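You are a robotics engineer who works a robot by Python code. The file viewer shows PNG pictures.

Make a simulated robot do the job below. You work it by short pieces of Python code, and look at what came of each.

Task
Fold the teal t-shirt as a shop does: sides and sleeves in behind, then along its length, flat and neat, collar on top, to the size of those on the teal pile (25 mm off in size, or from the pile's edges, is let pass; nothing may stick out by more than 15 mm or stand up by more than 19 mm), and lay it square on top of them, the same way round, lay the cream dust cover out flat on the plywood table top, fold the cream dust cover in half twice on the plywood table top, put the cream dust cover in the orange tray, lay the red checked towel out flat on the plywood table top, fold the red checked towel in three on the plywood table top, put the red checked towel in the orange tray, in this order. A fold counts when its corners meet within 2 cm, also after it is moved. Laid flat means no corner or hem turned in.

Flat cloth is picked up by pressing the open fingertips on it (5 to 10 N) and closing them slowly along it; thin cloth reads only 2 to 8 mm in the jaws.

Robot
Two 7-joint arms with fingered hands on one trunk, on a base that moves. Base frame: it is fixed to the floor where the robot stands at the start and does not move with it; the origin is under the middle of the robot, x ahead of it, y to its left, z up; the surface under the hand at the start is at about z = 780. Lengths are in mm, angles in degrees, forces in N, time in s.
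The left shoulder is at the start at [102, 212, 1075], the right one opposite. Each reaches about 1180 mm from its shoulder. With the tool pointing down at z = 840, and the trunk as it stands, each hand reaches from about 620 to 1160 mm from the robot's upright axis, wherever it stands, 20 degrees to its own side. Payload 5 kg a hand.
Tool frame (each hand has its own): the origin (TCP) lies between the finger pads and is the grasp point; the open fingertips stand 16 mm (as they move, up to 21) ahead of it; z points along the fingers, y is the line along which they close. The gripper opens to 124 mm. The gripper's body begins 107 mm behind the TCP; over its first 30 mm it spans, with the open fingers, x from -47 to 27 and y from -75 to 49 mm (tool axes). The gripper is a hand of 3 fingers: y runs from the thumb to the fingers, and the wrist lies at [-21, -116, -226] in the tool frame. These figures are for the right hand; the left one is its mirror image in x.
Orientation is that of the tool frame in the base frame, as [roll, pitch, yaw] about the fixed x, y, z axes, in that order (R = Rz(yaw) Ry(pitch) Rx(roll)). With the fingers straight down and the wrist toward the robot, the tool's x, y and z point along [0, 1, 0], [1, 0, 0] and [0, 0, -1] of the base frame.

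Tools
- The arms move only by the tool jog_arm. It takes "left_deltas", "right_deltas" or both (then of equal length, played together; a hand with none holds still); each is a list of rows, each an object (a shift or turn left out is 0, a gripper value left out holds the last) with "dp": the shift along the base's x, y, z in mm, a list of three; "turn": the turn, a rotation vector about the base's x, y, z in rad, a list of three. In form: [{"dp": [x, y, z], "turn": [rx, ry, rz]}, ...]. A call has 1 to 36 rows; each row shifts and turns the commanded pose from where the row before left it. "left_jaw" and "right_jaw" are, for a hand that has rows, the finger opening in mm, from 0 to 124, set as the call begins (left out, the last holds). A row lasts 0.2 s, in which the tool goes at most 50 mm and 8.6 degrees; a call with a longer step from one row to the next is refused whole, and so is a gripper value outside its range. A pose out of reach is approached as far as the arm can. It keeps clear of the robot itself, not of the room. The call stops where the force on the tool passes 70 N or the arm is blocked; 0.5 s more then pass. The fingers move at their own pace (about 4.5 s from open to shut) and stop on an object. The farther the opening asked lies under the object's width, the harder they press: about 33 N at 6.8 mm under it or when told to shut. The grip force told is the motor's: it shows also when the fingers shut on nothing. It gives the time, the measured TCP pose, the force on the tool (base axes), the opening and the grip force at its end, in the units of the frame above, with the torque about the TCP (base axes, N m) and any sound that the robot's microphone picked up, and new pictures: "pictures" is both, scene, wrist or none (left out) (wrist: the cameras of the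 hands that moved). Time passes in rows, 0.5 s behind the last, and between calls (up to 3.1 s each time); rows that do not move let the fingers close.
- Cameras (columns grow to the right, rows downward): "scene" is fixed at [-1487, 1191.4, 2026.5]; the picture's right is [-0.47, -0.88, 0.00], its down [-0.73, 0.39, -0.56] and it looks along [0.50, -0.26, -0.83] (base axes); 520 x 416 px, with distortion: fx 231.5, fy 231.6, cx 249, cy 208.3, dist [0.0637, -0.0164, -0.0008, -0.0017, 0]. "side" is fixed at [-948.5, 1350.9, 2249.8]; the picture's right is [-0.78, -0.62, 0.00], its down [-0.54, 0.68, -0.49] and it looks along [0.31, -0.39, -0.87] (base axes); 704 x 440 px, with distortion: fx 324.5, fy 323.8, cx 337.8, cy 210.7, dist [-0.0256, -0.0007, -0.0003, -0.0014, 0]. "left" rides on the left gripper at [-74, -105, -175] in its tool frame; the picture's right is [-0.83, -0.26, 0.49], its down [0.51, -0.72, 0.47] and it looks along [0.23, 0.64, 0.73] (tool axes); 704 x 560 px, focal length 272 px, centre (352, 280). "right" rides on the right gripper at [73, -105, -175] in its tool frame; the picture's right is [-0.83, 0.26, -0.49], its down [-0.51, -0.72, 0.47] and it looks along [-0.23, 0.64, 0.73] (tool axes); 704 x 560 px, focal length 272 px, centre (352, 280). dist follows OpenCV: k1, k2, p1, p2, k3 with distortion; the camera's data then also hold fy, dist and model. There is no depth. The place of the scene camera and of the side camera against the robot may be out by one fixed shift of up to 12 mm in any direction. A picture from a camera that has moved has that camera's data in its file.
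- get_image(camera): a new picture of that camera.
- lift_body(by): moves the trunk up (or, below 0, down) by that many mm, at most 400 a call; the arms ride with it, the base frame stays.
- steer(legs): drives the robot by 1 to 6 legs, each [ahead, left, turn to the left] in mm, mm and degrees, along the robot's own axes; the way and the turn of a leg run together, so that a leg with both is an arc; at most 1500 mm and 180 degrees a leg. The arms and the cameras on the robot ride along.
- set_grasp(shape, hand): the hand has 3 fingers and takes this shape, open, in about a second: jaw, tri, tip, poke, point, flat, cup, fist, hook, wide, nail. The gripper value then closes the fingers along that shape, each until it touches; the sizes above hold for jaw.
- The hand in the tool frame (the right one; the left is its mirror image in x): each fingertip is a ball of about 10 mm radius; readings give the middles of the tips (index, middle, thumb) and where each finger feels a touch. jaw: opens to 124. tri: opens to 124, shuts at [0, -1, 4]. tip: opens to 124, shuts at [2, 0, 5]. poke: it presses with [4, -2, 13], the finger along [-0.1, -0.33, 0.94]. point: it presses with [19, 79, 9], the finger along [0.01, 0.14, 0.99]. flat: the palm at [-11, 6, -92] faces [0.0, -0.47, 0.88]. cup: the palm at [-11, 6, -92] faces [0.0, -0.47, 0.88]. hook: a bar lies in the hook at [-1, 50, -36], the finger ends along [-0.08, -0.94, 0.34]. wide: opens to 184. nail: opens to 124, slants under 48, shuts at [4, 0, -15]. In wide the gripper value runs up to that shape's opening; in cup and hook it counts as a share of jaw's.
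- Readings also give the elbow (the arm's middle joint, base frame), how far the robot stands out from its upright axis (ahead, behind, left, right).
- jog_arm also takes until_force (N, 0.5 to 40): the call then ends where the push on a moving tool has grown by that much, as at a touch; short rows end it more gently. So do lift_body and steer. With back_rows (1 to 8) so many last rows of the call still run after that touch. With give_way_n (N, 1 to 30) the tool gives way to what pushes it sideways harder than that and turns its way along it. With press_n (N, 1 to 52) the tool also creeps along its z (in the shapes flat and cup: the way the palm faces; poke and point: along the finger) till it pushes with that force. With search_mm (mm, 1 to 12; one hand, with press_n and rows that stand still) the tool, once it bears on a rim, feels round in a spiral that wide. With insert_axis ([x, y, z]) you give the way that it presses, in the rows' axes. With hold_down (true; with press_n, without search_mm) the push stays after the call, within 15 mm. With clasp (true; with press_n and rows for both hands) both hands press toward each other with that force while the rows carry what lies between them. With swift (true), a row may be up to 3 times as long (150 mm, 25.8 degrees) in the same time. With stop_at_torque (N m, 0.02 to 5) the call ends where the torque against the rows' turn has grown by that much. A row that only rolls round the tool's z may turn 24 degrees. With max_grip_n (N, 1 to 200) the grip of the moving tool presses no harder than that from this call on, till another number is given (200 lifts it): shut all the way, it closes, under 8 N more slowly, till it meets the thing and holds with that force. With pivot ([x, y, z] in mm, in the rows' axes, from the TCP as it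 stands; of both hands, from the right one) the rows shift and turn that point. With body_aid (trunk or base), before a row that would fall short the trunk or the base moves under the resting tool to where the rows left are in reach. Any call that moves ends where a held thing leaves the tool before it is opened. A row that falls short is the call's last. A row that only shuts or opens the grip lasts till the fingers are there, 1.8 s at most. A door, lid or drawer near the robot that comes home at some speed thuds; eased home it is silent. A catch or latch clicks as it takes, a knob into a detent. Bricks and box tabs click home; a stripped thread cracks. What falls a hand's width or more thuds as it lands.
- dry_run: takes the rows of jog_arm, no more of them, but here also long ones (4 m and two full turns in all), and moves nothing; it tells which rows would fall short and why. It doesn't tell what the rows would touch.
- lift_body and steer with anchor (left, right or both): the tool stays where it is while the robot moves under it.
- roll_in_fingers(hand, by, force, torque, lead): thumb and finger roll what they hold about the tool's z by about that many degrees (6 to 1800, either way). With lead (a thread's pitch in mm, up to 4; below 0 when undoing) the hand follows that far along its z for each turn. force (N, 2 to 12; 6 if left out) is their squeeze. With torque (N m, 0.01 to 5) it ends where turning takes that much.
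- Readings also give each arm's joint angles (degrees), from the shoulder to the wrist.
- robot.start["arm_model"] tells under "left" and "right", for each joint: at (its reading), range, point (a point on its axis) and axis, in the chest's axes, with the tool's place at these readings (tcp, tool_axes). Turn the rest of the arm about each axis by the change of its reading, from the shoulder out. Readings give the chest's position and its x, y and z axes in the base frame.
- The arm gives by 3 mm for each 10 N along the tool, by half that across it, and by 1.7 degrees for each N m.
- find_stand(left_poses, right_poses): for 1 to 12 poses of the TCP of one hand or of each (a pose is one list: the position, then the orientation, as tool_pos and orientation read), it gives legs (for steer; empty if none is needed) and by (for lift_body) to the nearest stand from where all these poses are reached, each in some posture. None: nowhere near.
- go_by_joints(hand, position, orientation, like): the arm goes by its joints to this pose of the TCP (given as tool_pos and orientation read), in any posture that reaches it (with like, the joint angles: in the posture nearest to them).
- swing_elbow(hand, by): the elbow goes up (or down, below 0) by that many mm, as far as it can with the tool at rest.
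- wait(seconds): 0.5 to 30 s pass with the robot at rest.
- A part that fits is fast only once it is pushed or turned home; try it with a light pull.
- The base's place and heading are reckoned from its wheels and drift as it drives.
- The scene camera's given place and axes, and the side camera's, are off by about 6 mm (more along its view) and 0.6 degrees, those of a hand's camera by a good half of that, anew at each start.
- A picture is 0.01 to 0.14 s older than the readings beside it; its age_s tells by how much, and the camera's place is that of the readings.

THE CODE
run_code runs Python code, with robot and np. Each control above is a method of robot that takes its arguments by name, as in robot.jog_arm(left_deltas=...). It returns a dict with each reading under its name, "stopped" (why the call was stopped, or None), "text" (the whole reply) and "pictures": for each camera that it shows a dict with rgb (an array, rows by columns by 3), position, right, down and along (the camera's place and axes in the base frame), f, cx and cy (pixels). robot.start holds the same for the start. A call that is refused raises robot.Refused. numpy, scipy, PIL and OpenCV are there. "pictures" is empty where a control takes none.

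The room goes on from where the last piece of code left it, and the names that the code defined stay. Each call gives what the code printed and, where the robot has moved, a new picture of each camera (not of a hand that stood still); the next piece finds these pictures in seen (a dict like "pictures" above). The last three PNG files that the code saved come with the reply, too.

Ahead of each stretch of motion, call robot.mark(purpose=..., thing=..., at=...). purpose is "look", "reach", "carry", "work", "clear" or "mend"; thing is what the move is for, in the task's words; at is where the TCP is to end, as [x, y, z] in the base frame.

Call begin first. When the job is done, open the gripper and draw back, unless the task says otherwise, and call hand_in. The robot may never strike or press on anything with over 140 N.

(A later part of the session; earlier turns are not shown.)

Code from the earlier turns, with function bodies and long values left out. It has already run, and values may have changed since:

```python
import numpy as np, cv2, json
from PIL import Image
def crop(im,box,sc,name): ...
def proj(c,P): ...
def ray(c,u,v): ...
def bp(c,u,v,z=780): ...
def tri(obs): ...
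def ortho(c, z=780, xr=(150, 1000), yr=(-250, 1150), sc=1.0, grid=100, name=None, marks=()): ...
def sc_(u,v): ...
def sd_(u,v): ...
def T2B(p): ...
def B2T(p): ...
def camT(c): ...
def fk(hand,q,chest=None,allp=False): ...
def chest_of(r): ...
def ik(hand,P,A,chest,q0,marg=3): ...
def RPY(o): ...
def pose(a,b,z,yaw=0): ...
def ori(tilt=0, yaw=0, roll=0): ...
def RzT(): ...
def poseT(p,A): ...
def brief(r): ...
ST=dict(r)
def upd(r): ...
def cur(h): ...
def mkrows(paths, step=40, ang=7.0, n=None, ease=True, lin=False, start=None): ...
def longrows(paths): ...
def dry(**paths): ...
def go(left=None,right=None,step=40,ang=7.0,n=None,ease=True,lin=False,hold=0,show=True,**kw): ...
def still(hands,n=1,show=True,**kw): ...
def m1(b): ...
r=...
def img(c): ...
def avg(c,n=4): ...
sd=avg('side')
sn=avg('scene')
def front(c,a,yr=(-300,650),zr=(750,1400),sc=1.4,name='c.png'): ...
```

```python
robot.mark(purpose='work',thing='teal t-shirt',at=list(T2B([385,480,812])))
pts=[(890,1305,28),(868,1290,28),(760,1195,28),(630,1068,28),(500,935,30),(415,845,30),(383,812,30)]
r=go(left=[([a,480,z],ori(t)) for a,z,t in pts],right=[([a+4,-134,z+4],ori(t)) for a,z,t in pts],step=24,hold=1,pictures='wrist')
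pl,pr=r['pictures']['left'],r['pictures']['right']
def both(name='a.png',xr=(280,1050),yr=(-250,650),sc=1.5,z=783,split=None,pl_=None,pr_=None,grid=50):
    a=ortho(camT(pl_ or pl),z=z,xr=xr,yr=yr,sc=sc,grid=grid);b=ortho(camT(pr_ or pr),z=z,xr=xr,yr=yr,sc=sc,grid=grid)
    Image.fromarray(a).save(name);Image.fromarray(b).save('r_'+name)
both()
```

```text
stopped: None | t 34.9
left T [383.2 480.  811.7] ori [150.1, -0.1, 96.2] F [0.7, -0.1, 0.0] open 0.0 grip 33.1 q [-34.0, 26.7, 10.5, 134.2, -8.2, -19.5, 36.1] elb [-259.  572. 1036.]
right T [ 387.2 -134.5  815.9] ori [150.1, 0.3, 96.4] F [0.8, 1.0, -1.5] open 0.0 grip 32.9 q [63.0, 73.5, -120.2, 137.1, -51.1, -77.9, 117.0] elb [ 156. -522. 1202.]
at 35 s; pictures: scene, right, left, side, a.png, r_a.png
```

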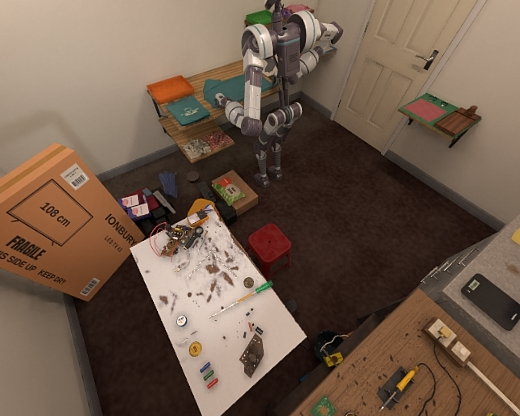

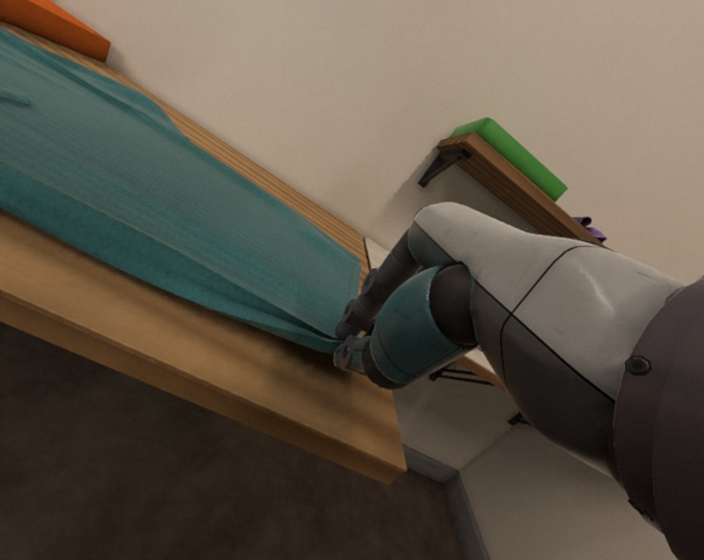

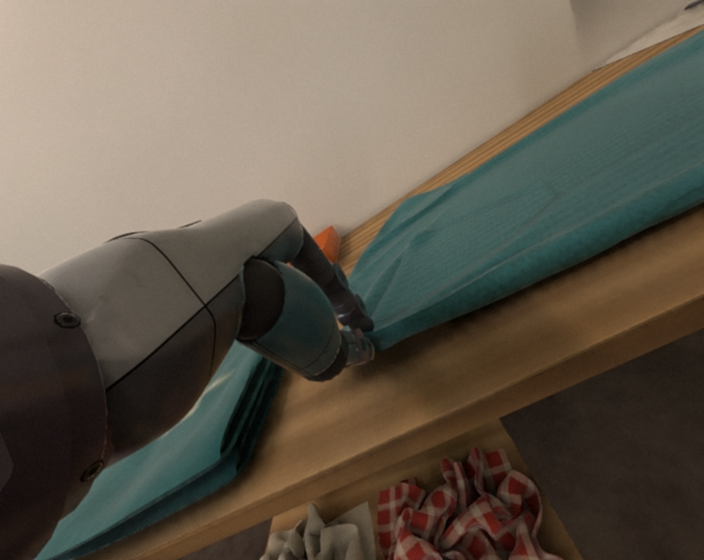

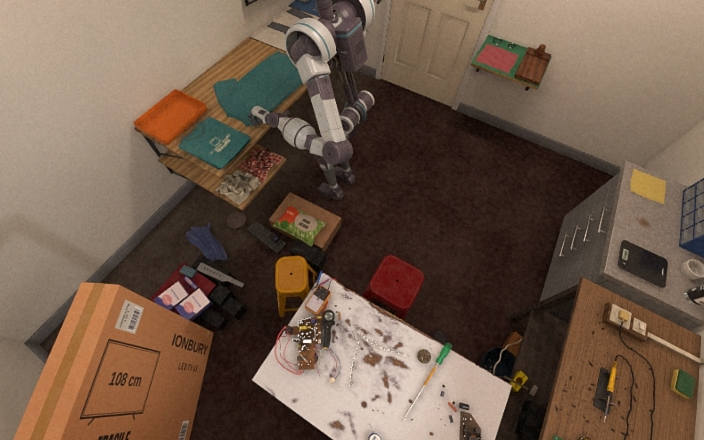

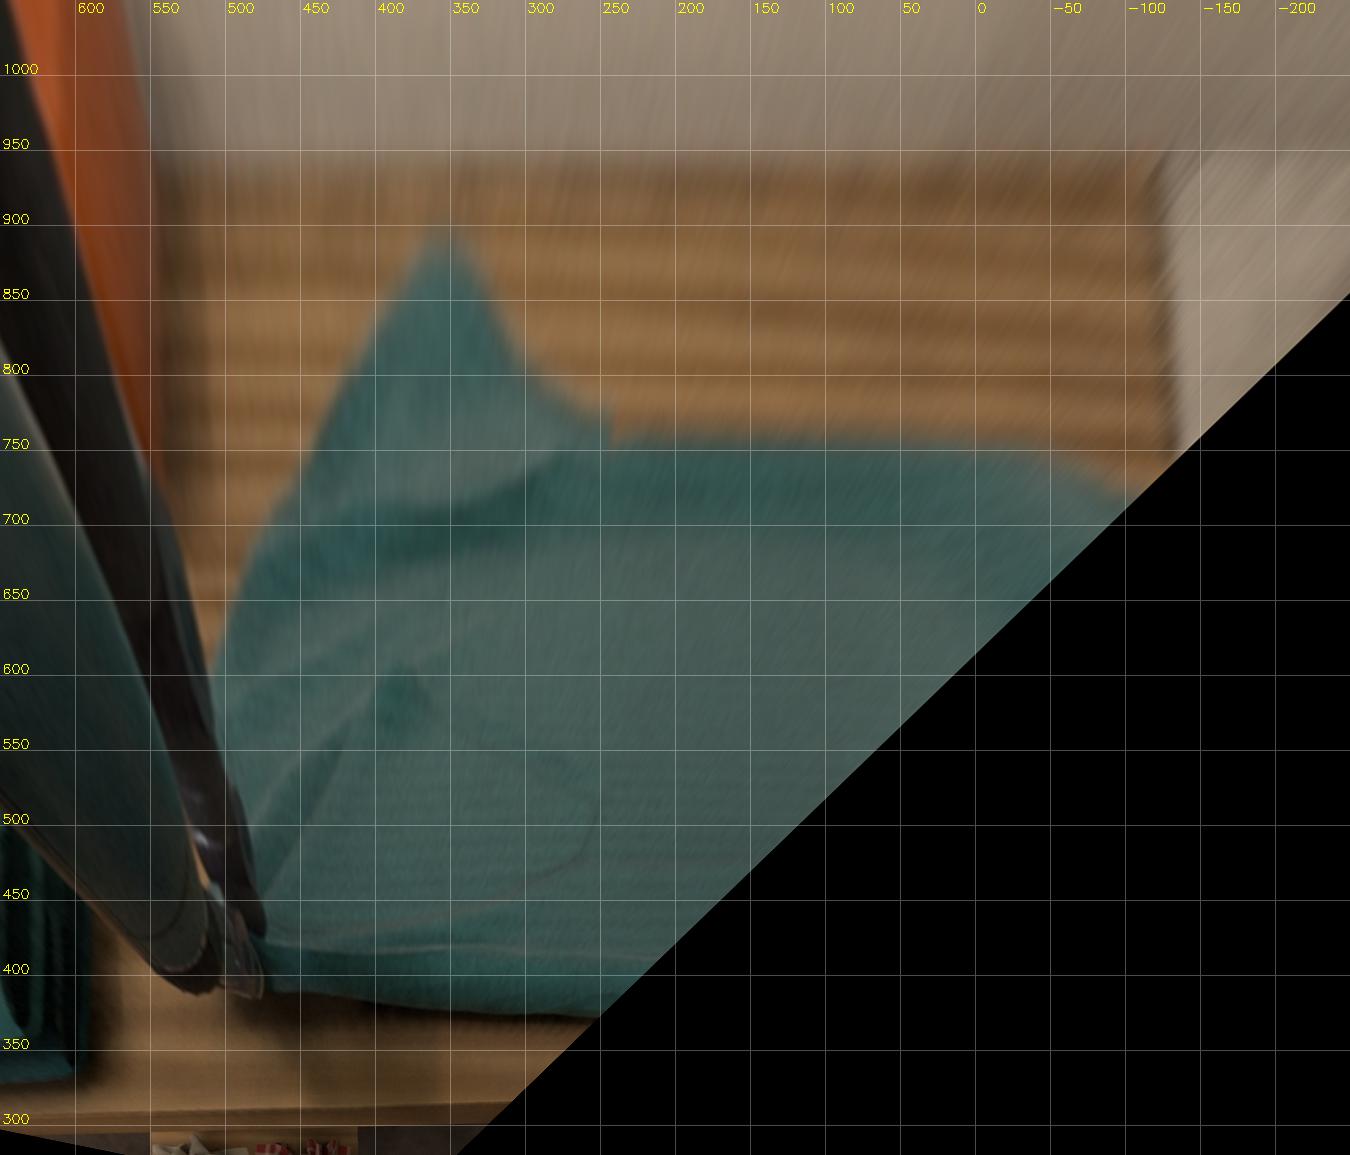

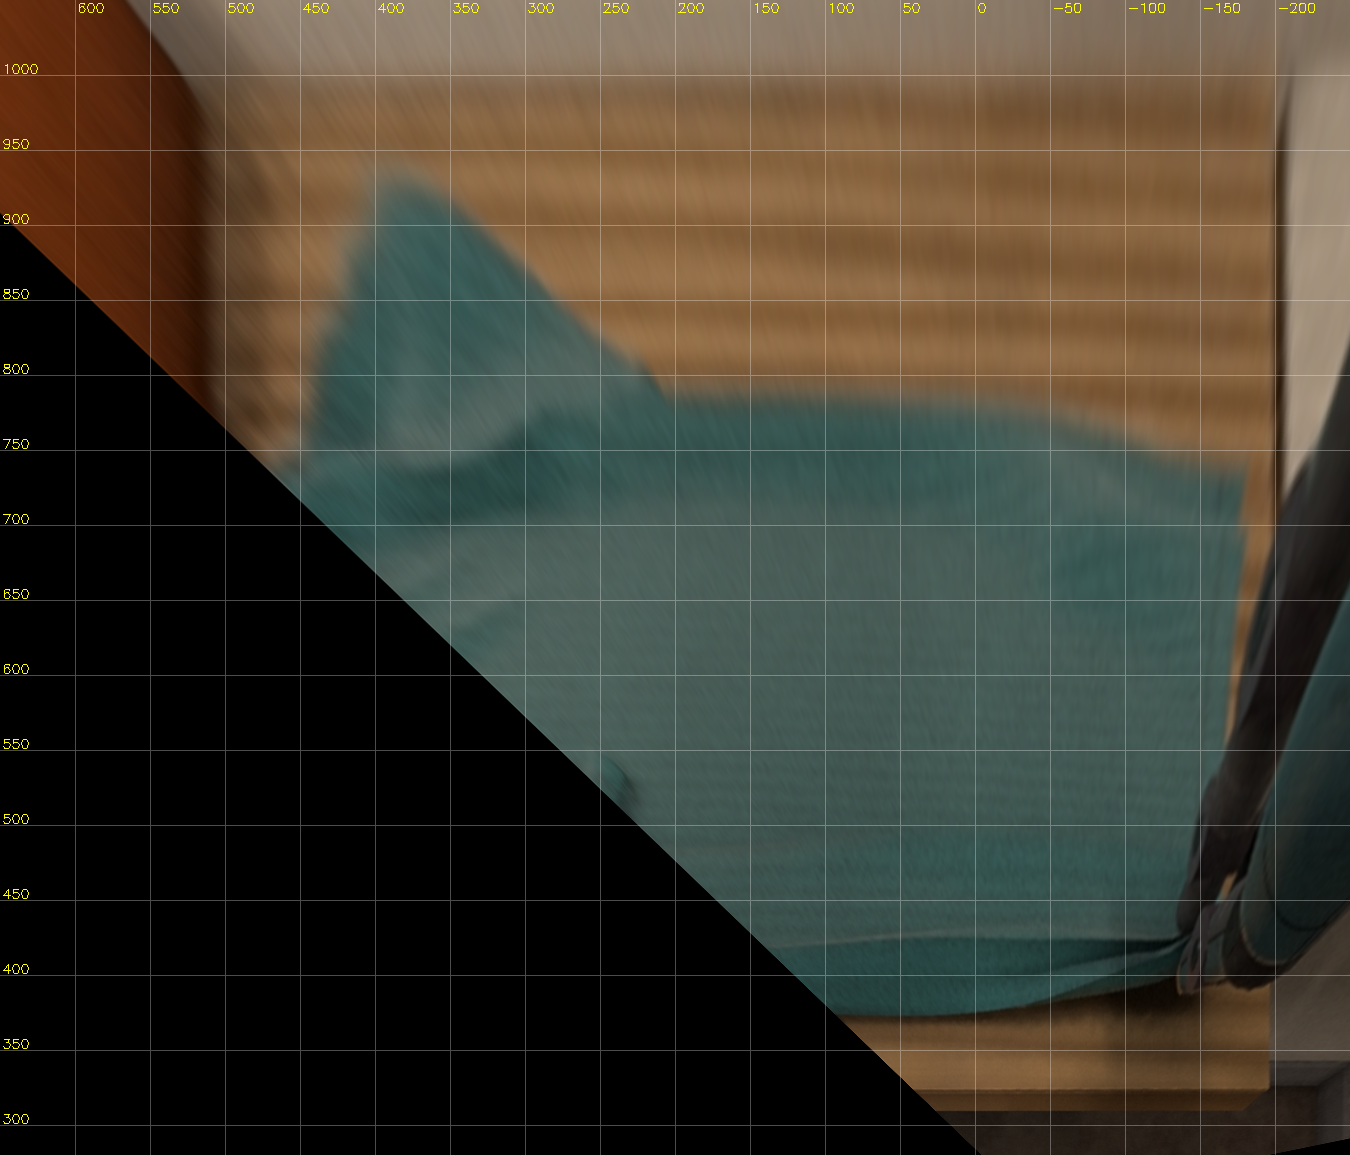

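```python
def fixT(c,d):
    c=camT(c); c['position']=c['position']+np.array(d,float); return c
def sideT(n=4): return fixT(avg('side',n),[-18,-15,0])
def sceneT(n=4): return fixT(avg('scene',n),[-25,0,0])
def enh(im,g=2.2):
    return np.clip((im.astype(float)-np.array([10,30,28]))*g,0,255).astype(np.uint8)
sd=sideT();sn=sceneT()
ortho(sd,xr=(280,1050),yr=(-250,650),sc=1.4,grid=50,name='a.png')
Image.fromarray(enh(cv2.resize(pl['rgb'][100:420,300:704],None,fx=3,fy=3,interpolation=cv2.INTER_CUBIC),1.8)).save('b.png')
Image.fromarray(enh(cv2.resize(pr['rgb'][0:400,0:420],None,fx=3,fy=3,interpolation=cv2.INTER_CUBIC),1.8)).save('c.png')
```

```text
at 35 s; pictures: a.png, b.png, c.png
```

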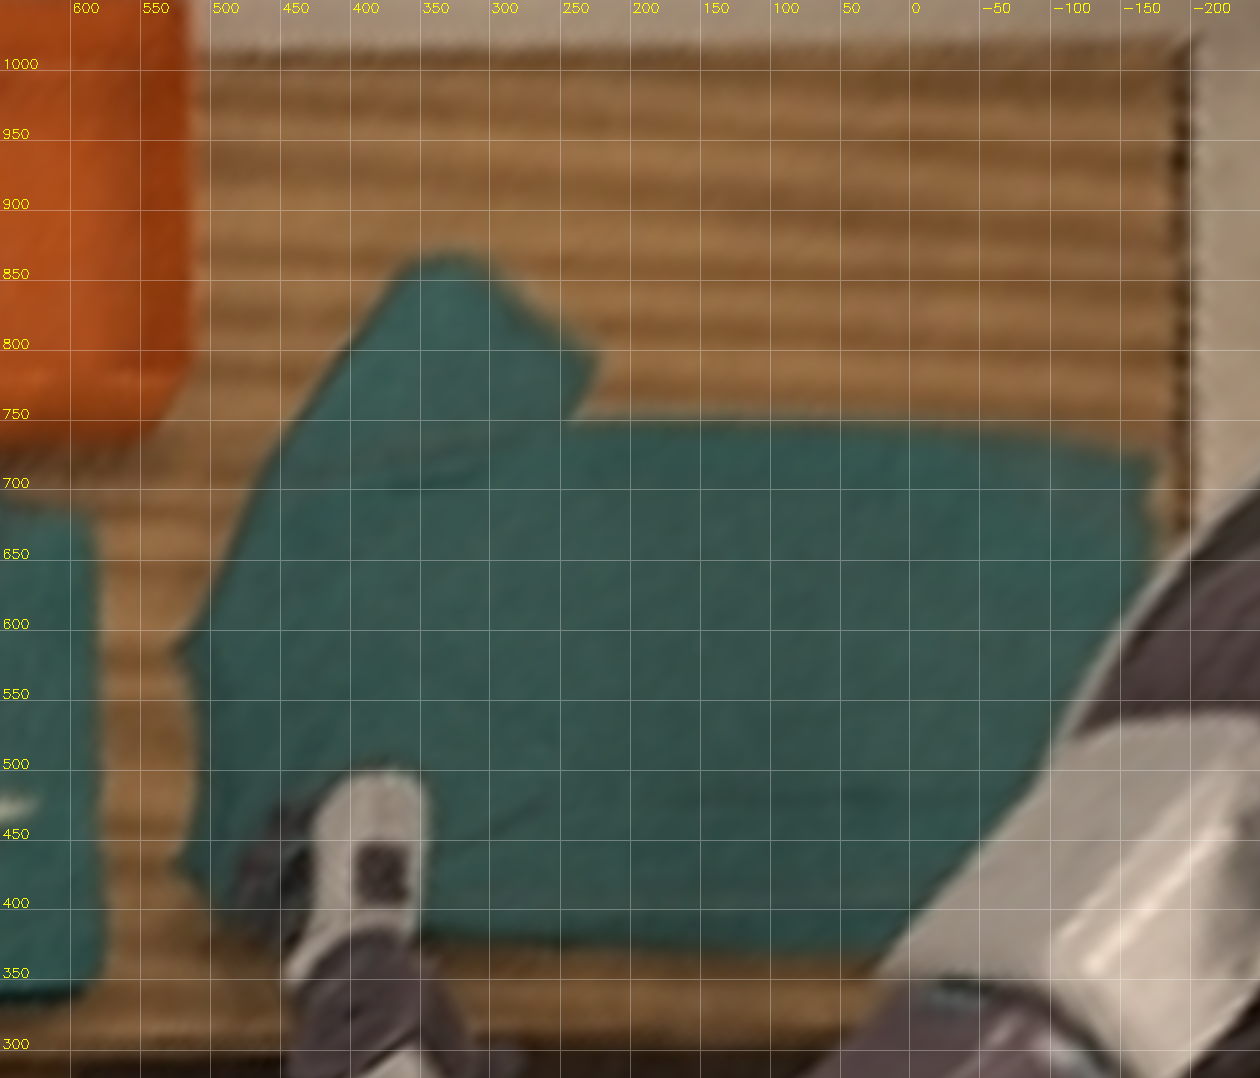

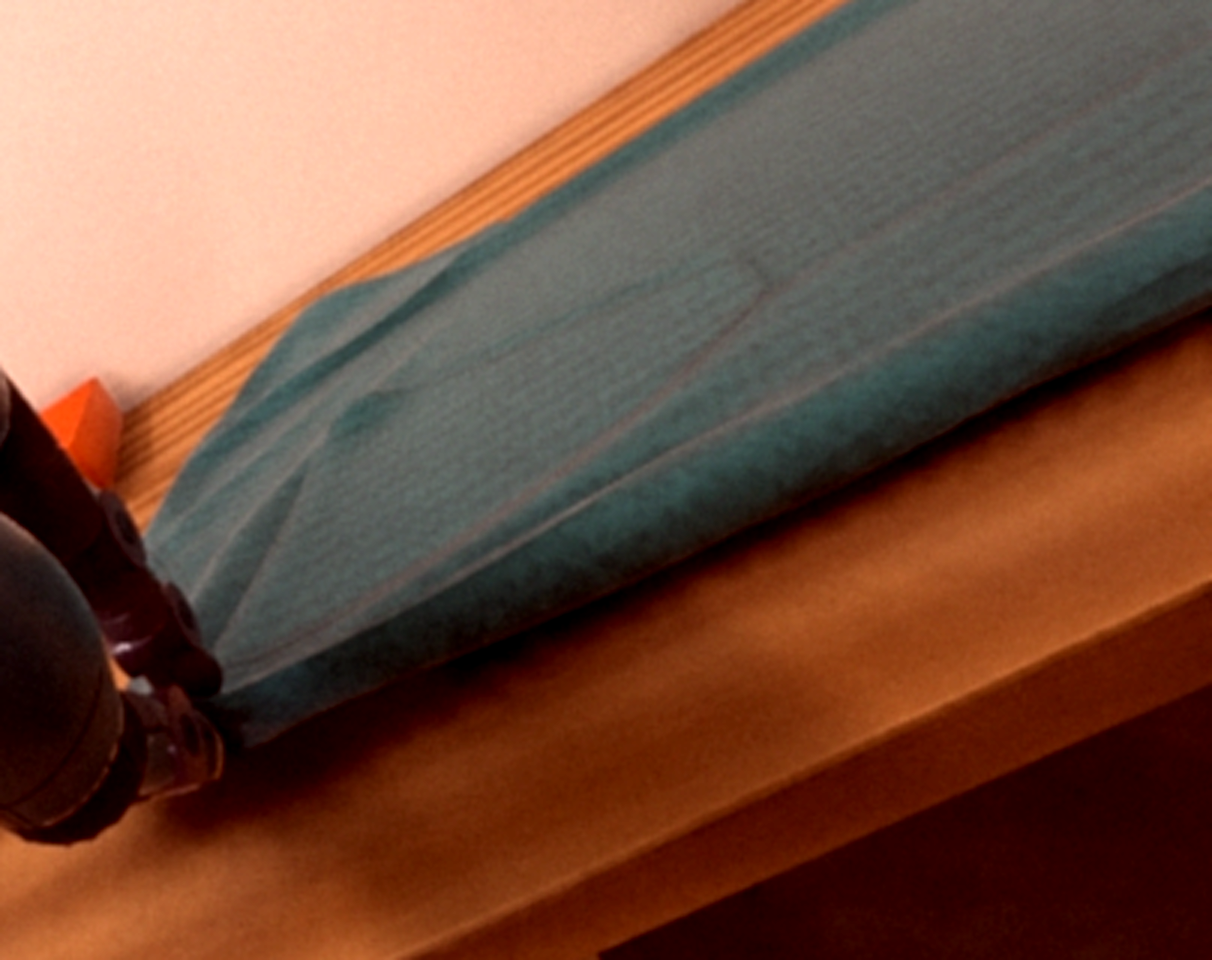

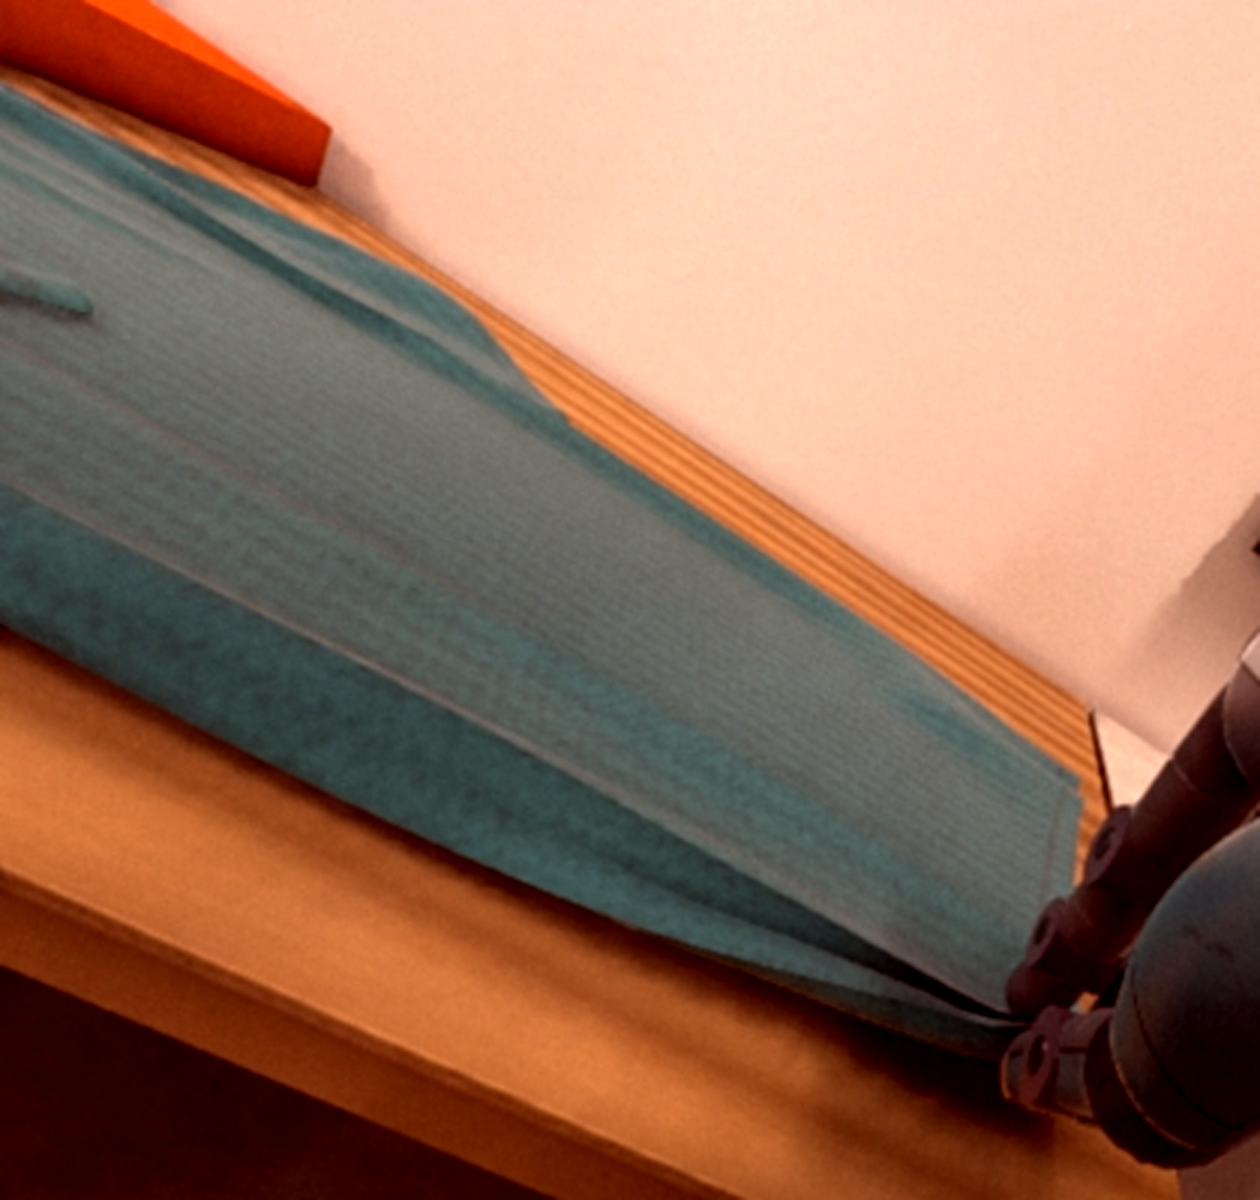

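```python
robot.mark(purpose='clear',thing='teal t-shirt',at=list(T2B([372,480,840])))
r=go(left=[([377,480,807],ori(28))],right=[([381,-134,811],ori(28))],n=2,hold=3,left_jaw=24,right_jaw=24)
robot.mark(purpose='reach',thing='teal t-shirt',at=list(T2B([800,340,900])))
r=go(left=[([368,480,840],ori(26)),([440,460,930],ori(18)),([660,390,990],ori(0))],right=[([372,-134,844],ori(26)),([450,-134,930],ori(18)),([660,-134,990],ori(0))],step=35,left_jaw=36,right_jaw=36,pictures='wrist')
pl,pr=r['pictures']['left'],r['pictures']['right']
both()
```

```text
stopped: None | t 36.3
left T [376.8 480.4 807.8] ori [152.1, 0.2, 96.6] F [0.4, 0.2, 0.2] open 25.8 grip 0.1 q [-34.6, 27.7, 10.4, 134.5, -7.2, -21.3, 36.4] elb [-258.  580. 1042.]
right T [ 381.1 -134.3  811.5] ori [151.7, -0.2, 96.4] F [0.4, 0.4, -1.4] open 25.5 grip 0.1 q [62.8, 73.8, -120.3, 137.3, -50.1, -77.0, 117.2] elb [ 153. -523. 1203.]
stopped: None | t 38.1
left T [377.4 477.7 869.7] ori [156.3, 0.0, 96.2] F [0.1, 0.6, 0.3] open 36.3 grip 0.1 q [-36.3, 35.4, 13.9, 143.5, -1.2, -33.8, 38.7] elb [-239.  636. 1072.]
right T [ 375.9 -134.4  852. ] ori [154.8, 0.1, 96.4] F [0.4, 0.8, -1.1] open 35.7 grip 0.0 q [65.2, 78.6, -118.3, 143.9, -44.0, -74.4, 111.7] elb [ 131. -535. 1232.]
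at 38 s; pictures: scene, right, left, side, a.png, r_a.png
```

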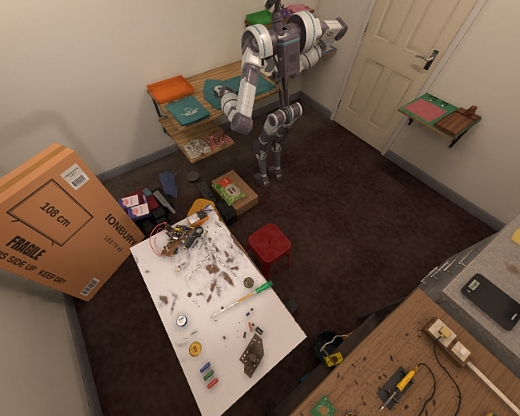

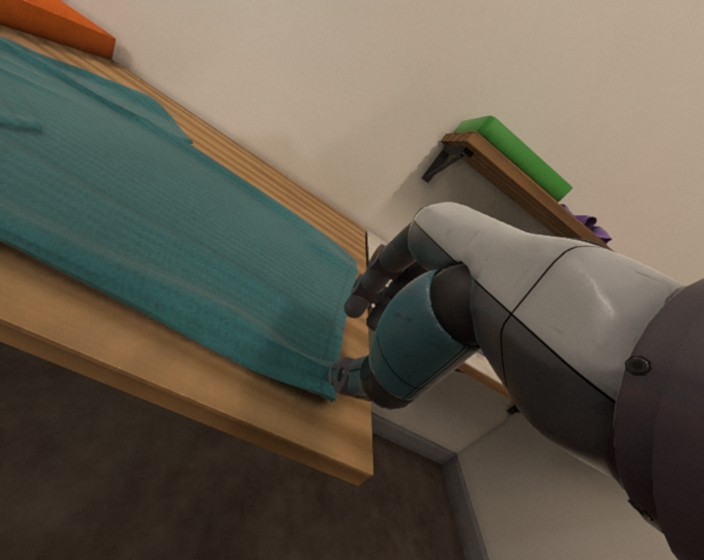

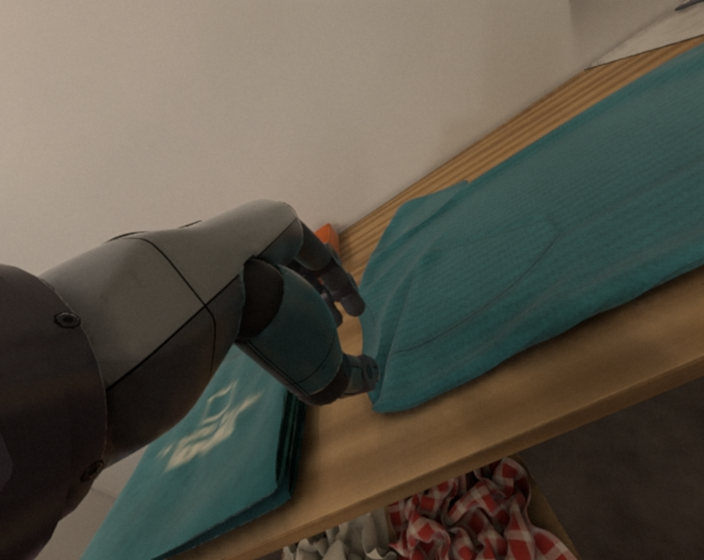

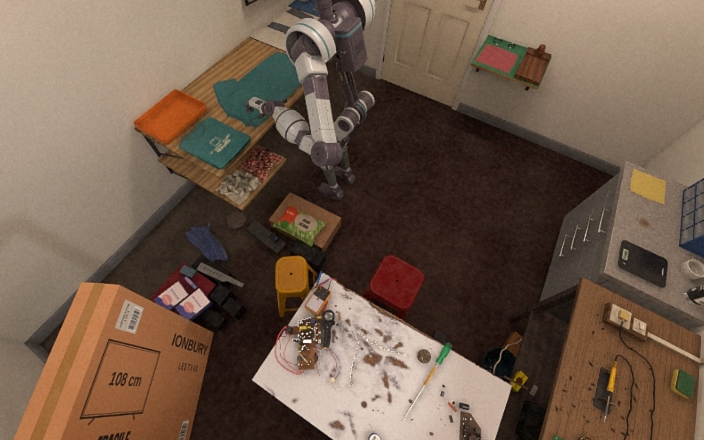

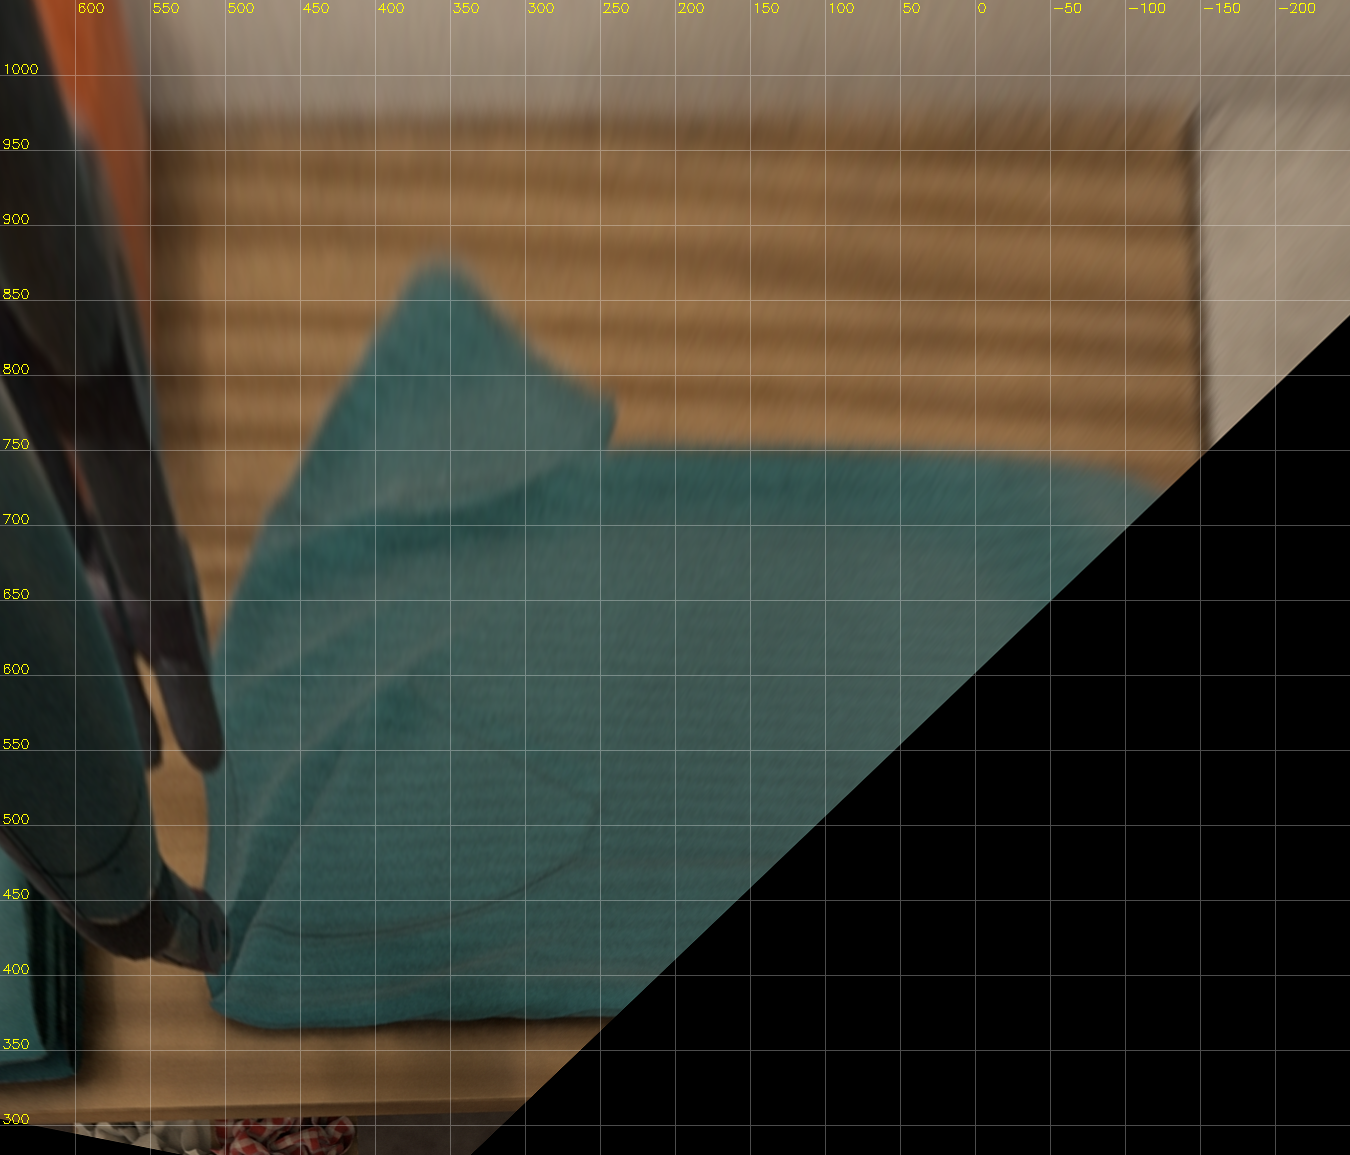

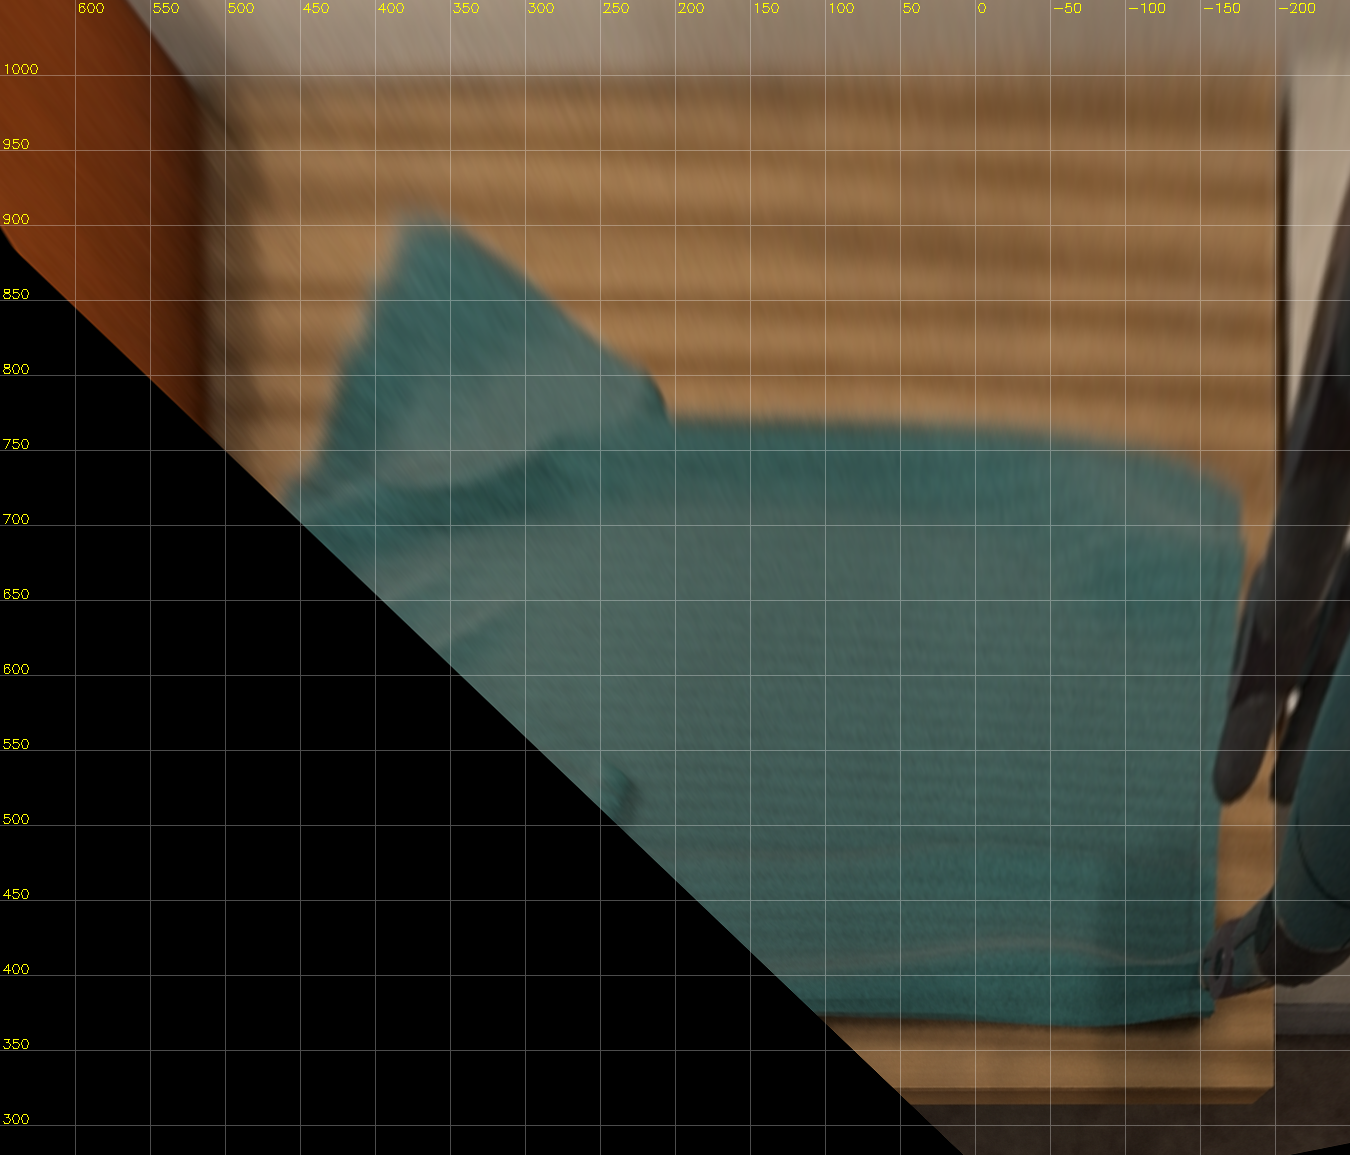

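```python
print(r['text'][:400])
r=go(left=[([470,455,910],ori(16)),([680,385,960],ori(0))],right=[([470,-134,895],ori(16)),([640,-134,950],ori(0))],step=35,pictures='wrist')
pl,pr=r['pictures']['left'],r['pictures']['right']
both()
```

```text
clock: 38.1
left_tool_pos: [322.7, 516.2, 869.7]
left_orientation: [156.3, 0.0, 96.2]
left_ft_force: [0.1, 0.6, 0.3]
left_wrist_torque: [-0.06, 0.05, -0.09]
left_opening: 36.3
left_grasp_force: 0.1
left_shape: jaw
left_fingertips: [[-8.5, 26.3, 5.5], [14.7, 27.4, 4.6], [0.3, -28.0, 3.0]]
left_joint angles: [-36.3, 35.4, 13.9, 143.5, -1.2, -33.8, 38.7]
left_elbow: [-307.0, 606.1, 1072.0]
right_tool
stopped: None | t 39.1
left T [410.5 471.  883.5] ori [159.0, 0.3, 96.3] F [0.3, 0.1, 0.2] open 36.3 grip 0.0 q [-29.0, 40.2, 11.6, 143.9, 3.3, -43.0, 39.3] elb [-186.  666. 1054.]
right T [ 387.9 -135.6  855.6] ori [155.2, -0.2, 96.4] F [0.3, 0.5, -1.4] open 35.7 grip 0.2 q [66.3, 78.9, -117.0, 143.8, -41.4, -72.7, 111.1] elb [ 132. -536. 1235.]
at 39 s; pictures: scene, right, left, side, a.png, r_a.png
```

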